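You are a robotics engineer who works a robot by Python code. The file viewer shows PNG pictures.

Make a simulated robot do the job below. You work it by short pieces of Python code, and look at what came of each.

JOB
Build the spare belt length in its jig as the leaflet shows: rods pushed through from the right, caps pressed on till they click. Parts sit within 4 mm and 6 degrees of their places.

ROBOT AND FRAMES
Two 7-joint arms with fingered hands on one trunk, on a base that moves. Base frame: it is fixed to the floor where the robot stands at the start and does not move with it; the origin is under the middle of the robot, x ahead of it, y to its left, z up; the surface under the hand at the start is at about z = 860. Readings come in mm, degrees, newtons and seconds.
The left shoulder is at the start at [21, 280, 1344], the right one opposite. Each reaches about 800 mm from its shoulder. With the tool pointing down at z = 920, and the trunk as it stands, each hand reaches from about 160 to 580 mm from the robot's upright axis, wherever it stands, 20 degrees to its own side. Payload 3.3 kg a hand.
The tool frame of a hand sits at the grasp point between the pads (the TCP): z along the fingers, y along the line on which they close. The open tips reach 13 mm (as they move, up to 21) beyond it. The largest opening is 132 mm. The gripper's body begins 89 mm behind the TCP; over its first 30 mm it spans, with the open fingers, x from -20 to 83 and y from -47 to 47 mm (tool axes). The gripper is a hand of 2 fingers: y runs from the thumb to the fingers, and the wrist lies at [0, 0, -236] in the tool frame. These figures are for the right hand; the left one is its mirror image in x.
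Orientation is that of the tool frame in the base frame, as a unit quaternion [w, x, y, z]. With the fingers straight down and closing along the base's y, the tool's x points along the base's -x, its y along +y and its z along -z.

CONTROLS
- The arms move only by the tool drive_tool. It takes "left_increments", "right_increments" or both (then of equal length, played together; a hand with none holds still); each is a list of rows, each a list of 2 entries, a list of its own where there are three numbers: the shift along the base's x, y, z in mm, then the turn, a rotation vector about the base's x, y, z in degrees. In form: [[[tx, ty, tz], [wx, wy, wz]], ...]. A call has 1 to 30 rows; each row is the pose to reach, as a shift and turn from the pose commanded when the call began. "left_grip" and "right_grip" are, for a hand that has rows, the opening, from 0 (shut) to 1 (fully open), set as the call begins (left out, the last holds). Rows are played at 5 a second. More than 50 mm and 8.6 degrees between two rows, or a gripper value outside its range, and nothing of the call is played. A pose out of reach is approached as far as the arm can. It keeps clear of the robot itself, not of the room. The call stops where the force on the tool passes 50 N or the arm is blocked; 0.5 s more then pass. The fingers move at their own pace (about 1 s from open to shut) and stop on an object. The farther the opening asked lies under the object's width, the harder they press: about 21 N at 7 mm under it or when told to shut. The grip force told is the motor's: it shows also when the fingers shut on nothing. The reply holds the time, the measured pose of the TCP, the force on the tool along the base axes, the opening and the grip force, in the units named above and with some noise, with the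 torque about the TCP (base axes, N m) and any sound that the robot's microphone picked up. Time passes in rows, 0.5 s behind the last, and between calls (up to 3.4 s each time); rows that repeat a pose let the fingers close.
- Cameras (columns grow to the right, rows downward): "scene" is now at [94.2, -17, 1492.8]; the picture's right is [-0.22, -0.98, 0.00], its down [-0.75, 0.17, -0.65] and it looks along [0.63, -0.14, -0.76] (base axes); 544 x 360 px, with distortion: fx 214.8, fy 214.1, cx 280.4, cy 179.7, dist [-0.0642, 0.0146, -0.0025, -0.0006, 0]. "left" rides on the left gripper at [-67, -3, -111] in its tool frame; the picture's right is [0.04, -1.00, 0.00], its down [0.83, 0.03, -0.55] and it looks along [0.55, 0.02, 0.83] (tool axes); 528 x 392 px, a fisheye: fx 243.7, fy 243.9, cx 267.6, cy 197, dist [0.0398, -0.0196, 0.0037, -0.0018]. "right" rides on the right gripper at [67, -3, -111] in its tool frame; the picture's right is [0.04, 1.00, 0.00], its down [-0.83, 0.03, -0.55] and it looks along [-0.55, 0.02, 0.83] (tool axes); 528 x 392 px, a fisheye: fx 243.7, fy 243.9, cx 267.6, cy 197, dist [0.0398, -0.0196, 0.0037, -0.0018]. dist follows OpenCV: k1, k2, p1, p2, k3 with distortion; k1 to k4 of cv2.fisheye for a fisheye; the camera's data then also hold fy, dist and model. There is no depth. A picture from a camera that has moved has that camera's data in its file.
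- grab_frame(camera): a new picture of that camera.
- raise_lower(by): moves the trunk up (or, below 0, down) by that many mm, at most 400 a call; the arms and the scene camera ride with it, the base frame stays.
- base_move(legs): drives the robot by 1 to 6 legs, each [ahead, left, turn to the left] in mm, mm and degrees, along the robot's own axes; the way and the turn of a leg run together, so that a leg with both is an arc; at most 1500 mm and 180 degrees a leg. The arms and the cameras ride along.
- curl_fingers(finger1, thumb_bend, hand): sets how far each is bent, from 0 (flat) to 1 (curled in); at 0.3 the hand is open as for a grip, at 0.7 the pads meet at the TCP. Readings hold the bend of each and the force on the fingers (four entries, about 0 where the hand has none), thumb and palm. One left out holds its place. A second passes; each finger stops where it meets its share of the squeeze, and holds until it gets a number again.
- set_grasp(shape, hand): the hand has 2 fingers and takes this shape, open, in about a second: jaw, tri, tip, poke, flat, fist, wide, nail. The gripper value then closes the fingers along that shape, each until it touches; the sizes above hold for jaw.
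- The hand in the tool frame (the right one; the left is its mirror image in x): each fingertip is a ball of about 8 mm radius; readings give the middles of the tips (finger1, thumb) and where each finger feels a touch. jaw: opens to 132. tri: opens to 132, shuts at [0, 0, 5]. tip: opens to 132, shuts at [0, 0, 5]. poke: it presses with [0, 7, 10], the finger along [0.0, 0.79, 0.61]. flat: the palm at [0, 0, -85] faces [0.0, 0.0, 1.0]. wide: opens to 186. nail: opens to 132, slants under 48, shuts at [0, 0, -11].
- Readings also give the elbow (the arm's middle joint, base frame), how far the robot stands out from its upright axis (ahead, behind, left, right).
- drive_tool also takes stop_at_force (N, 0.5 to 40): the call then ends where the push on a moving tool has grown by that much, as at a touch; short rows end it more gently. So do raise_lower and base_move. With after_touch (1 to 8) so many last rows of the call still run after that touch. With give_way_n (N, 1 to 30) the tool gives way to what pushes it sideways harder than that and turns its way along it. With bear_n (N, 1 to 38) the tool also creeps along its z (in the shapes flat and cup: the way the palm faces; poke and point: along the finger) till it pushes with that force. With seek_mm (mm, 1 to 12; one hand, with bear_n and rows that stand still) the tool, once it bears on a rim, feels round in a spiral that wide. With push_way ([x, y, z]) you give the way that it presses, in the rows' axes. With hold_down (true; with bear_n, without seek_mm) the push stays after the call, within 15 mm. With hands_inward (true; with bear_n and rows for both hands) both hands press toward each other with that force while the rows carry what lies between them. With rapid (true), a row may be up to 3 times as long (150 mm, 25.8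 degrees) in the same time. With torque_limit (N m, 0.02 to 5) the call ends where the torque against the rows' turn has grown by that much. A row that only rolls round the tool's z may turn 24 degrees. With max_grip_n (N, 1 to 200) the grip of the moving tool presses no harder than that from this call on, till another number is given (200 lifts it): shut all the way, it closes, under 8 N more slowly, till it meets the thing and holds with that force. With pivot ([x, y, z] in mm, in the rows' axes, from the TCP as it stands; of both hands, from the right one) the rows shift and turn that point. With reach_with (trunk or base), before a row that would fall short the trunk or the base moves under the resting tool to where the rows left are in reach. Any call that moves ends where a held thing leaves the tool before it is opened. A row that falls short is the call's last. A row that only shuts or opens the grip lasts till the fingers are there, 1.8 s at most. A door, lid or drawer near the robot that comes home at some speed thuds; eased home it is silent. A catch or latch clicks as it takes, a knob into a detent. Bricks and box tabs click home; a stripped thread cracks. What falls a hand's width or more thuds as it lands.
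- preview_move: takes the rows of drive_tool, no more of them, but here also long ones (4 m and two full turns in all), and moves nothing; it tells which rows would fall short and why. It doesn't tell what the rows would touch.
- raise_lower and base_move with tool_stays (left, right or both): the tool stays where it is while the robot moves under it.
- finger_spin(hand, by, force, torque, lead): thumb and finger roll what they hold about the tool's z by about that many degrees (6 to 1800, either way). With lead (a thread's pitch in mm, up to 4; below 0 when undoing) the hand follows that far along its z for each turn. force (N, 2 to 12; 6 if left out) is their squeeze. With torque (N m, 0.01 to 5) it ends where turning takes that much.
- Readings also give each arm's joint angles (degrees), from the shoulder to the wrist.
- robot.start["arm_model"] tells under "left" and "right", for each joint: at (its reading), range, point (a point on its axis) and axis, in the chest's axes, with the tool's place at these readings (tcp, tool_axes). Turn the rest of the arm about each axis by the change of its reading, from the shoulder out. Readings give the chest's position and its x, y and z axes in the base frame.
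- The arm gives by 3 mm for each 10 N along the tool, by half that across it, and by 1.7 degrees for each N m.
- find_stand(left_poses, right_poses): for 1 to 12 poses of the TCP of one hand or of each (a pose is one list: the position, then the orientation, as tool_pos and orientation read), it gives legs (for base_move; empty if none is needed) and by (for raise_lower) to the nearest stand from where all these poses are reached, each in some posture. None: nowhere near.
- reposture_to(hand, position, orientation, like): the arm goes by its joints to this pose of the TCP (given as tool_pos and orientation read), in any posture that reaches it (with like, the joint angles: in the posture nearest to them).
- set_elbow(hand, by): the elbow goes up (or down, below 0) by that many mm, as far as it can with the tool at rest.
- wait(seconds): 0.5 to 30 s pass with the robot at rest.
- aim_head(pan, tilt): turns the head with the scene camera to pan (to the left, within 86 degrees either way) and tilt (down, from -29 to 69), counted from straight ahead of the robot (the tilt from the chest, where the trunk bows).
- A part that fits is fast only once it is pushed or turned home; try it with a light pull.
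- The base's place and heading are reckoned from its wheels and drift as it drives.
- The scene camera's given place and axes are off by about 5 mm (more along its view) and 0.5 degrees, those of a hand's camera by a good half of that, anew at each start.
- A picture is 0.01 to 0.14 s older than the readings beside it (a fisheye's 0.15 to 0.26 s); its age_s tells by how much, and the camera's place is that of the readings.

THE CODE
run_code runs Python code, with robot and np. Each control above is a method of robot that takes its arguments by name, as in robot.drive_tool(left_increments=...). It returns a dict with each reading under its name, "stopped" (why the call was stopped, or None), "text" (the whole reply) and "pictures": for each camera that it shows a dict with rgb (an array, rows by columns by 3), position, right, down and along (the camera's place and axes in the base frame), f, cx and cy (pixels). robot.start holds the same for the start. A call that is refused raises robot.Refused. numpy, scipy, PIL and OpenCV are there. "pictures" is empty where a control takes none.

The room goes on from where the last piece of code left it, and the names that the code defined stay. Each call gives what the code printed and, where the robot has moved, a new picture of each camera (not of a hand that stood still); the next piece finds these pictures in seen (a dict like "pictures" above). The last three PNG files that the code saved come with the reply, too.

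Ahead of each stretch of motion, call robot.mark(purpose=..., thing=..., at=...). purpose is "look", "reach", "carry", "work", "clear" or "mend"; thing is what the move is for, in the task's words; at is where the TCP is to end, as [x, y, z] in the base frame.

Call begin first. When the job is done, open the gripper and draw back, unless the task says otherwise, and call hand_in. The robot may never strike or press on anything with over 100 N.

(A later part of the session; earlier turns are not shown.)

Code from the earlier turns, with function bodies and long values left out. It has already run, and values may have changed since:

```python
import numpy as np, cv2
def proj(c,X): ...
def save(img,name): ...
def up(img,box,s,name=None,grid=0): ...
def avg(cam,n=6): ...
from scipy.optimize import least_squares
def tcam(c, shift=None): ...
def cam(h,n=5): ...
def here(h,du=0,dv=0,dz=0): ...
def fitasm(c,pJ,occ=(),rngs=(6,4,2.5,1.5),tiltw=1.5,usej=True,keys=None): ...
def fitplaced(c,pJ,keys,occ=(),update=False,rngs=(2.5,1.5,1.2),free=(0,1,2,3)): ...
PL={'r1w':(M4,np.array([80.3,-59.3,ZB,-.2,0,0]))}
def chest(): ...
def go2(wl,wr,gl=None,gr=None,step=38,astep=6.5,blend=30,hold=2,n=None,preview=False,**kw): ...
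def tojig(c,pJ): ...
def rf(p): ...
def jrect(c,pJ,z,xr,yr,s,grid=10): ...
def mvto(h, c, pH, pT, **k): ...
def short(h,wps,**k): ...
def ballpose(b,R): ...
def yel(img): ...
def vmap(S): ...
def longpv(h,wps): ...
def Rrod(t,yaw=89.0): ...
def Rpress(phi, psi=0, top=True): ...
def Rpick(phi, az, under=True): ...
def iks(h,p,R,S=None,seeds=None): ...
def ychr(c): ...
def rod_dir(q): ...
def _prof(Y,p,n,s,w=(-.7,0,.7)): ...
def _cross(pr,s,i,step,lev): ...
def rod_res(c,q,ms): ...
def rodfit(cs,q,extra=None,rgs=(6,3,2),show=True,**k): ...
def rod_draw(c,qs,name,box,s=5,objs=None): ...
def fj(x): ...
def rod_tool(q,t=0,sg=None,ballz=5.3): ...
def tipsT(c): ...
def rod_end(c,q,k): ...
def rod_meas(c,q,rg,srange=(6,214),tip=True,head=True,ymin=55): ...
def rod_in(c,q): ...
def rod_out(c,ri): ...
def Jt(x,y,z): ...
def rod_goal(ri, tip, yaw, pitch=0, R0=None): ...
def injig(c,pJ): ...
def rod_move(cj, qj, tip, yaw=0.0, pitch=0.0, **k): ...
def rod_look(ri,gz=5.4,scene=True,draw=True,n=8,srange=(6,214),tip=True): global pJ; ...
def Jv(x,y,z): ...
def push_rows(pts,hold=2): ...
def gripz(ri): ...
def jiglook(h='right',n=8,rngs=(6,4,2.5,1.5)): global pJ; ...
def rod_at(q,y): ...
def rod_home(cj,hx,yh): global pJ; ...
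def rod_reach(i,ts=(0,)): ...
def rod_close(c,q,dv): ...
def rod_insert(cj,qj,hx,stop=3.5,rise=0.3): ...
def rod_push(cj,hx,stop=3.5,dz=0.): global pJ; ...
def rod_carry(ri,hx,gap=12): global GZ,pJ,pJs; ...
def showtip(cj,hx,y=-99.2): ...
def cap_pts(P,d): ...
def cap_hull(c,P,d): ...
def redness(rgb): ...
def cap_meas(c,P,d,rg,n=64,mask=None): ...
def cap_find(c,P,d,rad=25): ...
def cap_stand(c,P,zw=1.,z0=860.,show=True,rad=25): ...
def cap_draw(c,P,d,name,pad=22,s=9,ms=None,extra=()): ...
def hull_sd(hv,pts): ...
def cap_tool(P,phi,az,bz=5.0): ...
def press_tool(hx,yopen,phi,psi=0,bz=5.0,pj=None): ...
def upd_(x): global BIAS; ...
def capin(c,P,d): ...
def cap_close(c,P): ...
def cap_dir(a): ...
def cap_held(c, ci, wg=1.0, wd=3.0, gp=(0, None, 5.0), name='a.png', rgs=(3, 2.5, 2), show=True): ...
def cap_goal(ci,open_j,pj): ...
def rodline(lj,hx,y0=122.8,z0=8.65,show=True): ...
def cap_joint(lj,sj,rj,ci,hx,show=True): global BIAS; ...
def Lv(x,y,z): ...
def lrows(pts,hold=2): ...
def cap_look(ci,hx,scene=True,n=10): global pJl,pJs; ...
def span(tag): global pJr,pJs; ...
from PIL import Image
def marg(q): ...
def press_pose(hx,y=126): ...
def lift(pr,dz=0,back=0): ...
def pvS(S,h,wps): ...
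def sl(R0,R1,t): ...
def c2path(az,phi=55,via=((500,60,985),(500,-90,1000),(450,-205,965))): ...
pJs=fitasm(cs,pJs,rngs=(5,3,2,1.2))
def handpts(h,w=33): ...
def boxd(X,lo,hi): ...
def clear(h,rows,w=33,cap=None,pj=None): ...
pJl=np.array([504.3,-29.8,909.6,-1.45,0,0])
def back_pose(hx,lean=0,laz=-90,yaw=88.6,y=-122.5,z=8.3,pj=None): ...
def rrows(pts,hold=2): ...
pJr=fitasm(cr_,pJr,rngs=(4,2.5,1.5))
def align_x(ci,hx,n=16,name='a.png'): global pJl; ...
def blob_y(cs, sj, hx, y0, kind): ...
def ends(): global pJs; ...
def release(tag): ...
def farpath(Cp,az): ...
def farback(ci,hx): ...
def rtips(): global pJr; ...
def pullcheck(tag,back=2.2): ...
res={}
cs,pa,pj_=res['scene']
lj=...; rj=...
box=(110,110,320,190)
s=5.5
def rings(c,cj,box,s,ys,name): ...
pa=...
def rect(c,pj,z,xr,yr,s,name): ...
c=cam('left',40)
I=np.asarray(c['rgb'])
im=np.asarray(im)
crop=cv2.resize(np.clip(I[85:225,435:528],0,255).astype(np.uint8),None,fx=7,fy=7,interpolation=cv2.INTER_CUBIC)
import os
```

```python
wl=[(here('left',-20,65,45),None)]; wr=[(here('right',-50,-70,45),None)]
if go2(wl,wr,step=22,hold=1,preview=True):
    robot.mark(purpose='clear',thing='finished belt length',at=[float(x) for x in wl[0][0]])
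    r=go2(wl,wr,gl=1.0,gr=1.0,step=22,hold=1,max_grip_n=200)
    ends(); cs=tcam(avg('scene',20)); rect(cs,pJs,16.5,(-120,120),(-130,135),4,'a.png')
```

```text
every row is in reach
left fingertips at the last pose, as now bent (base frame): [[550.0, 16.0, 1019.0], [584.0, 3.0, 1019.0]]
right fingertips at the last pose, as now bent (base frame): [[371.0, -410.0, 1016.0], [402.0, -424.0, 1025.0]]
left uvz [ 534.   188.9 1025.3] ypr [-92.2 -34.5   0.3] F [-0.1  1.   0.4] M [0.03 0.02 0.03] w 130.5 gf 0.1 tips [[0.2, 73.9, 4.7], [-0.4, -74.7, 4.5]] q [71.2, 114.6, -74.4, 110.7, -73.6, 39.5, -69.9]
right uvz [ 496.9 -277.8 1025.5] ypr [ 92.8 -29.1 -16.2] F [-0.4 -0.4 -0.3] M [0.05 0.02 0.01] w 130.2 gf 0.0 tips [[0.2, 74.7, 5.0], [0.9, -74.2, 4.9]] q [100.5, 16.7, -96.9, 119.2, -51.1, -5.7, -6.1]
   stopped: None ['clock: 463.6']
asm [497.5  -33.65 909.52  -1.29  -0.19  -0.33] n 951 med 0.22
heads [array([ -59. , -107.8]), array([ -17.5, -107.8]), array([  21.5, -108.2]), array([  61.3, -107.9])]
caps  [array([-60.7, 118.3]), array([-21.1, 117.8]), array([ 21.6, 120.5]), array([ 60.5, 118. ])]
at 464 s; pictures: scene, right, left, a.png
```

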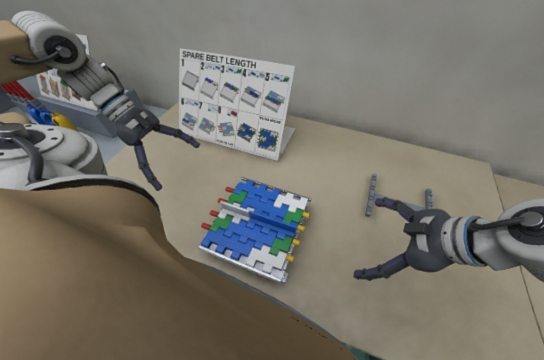

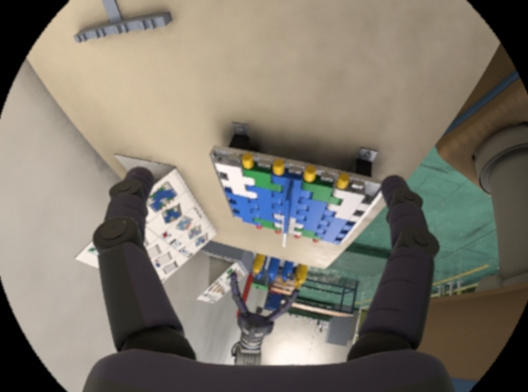

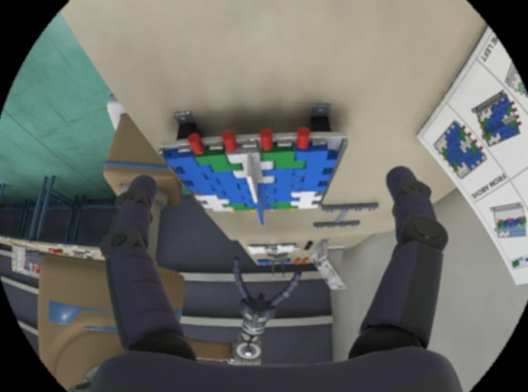

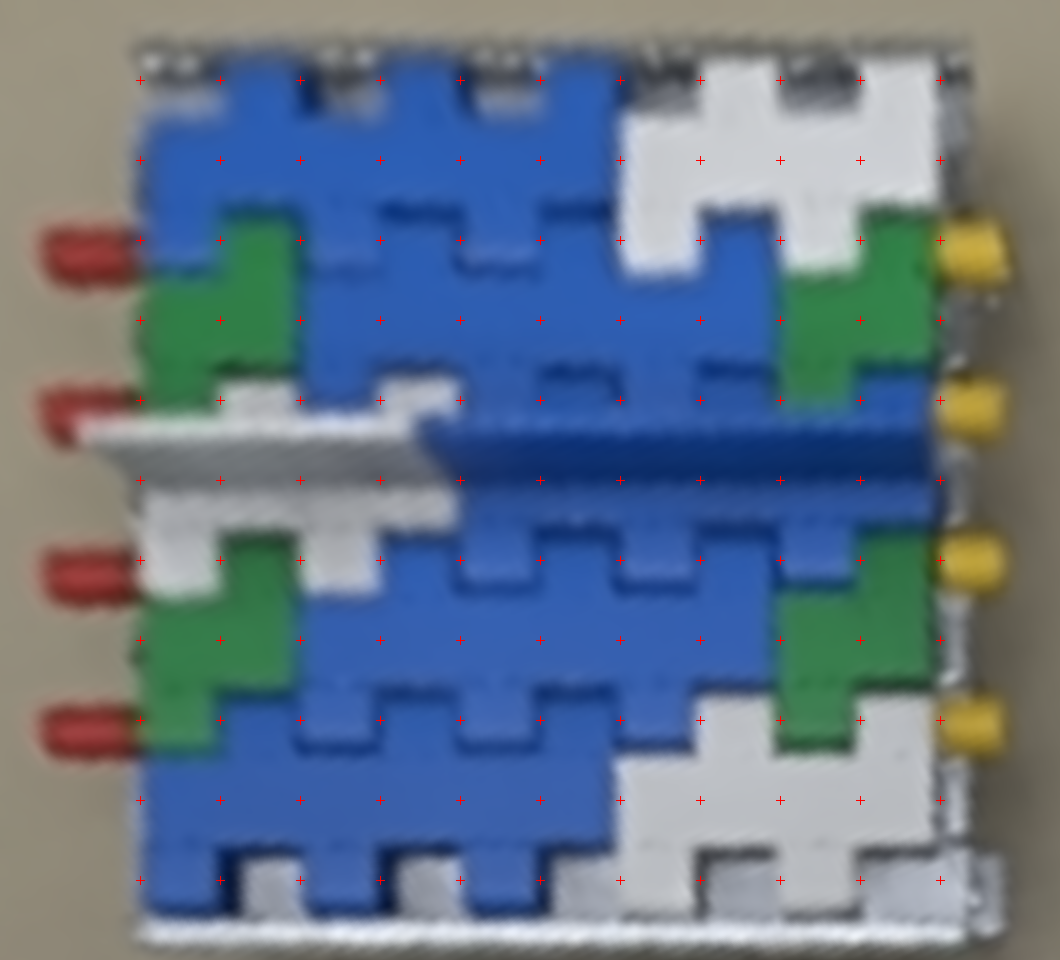

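```python
for nm,p,keys in (('right',pJr,['r1w','r2gr','r3b','r4gr','r5w','r2b','r4b']),('left',pJl,['r1b','r2gl','r3w','r4gl','r5b','r2b','r4b'])):
    c=cam(nm,30); p=fitasm(c,np.array(p),rngs=(4,2.5,1.5)); print(nm)
    for k in keys: fitplaced(c,p,[k],update=False)
    if nm=='right': rect(c,p,16.5,(-120,120),(-125,20),4,'a.png')
```

```text
asm [502.55 -34.21 911.72  -1.39  -0.    -0.03] n 1143 med 0.23
right
   r1w [ 79.45 -61.62   2.08  -0.     0.    -0.  ] n 90
   r2gr [ 39.92 -79.6    1.19  -1.16   0.    -0.  ] n 56
   r3b [  1.44 -40.24   1.28  -1.54   0.    -0.  ] n 125
   r4gr [-42.77 -78.01   0.94   1.19  -0.     0.  ] n 57
   r5w [-80.43 -58.26   0.65   0.06  -0.     0.  ] n 104
   r2b [40.81 -0.19  1.19 -1.31  0.   -0.  ] n 89
   r4b [-39.79   0.97   1.02   0.51  -0.     0.  ] n 92
asm [504.41 -30.25 910.8   -1.19  -0.52   0.07] n 1143 med 0.23
left
   r1b [79.95 39.33  0.93  0.22 -0.   -0.  ] n 129
   r2gl [40.35 80.37  1.25  0.74 -0.   -0.01] n 55
   r3w [-0.38 61.3   1.9  -0.13 -0.   -0.  ] n 131
   r4gl [-40.74  79.94   0.81   1.9    0.     0.03] n 52
   r5b [-80.12  38.5    0.7    0.1   -0.    -0.  ] n 85
   r2b [39.6   2.36  2.06  2.98  0.    0.03] n 95
   r4b [-39.85   1.1    1.71  -2.    -0.    -0.02] n 88
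at 464 s; pictures: a.png
```

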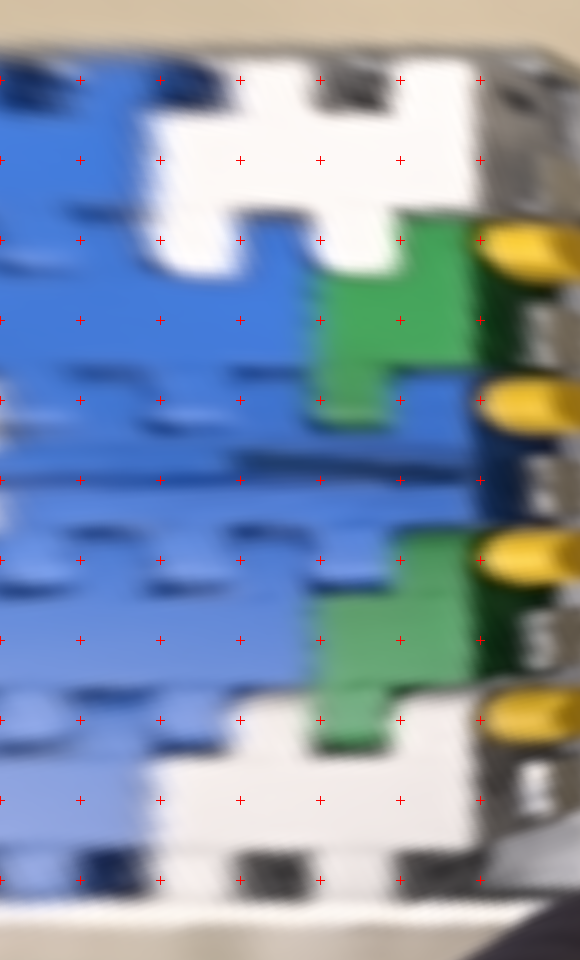

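Request:
hand_in()

```text
Handed in.
```

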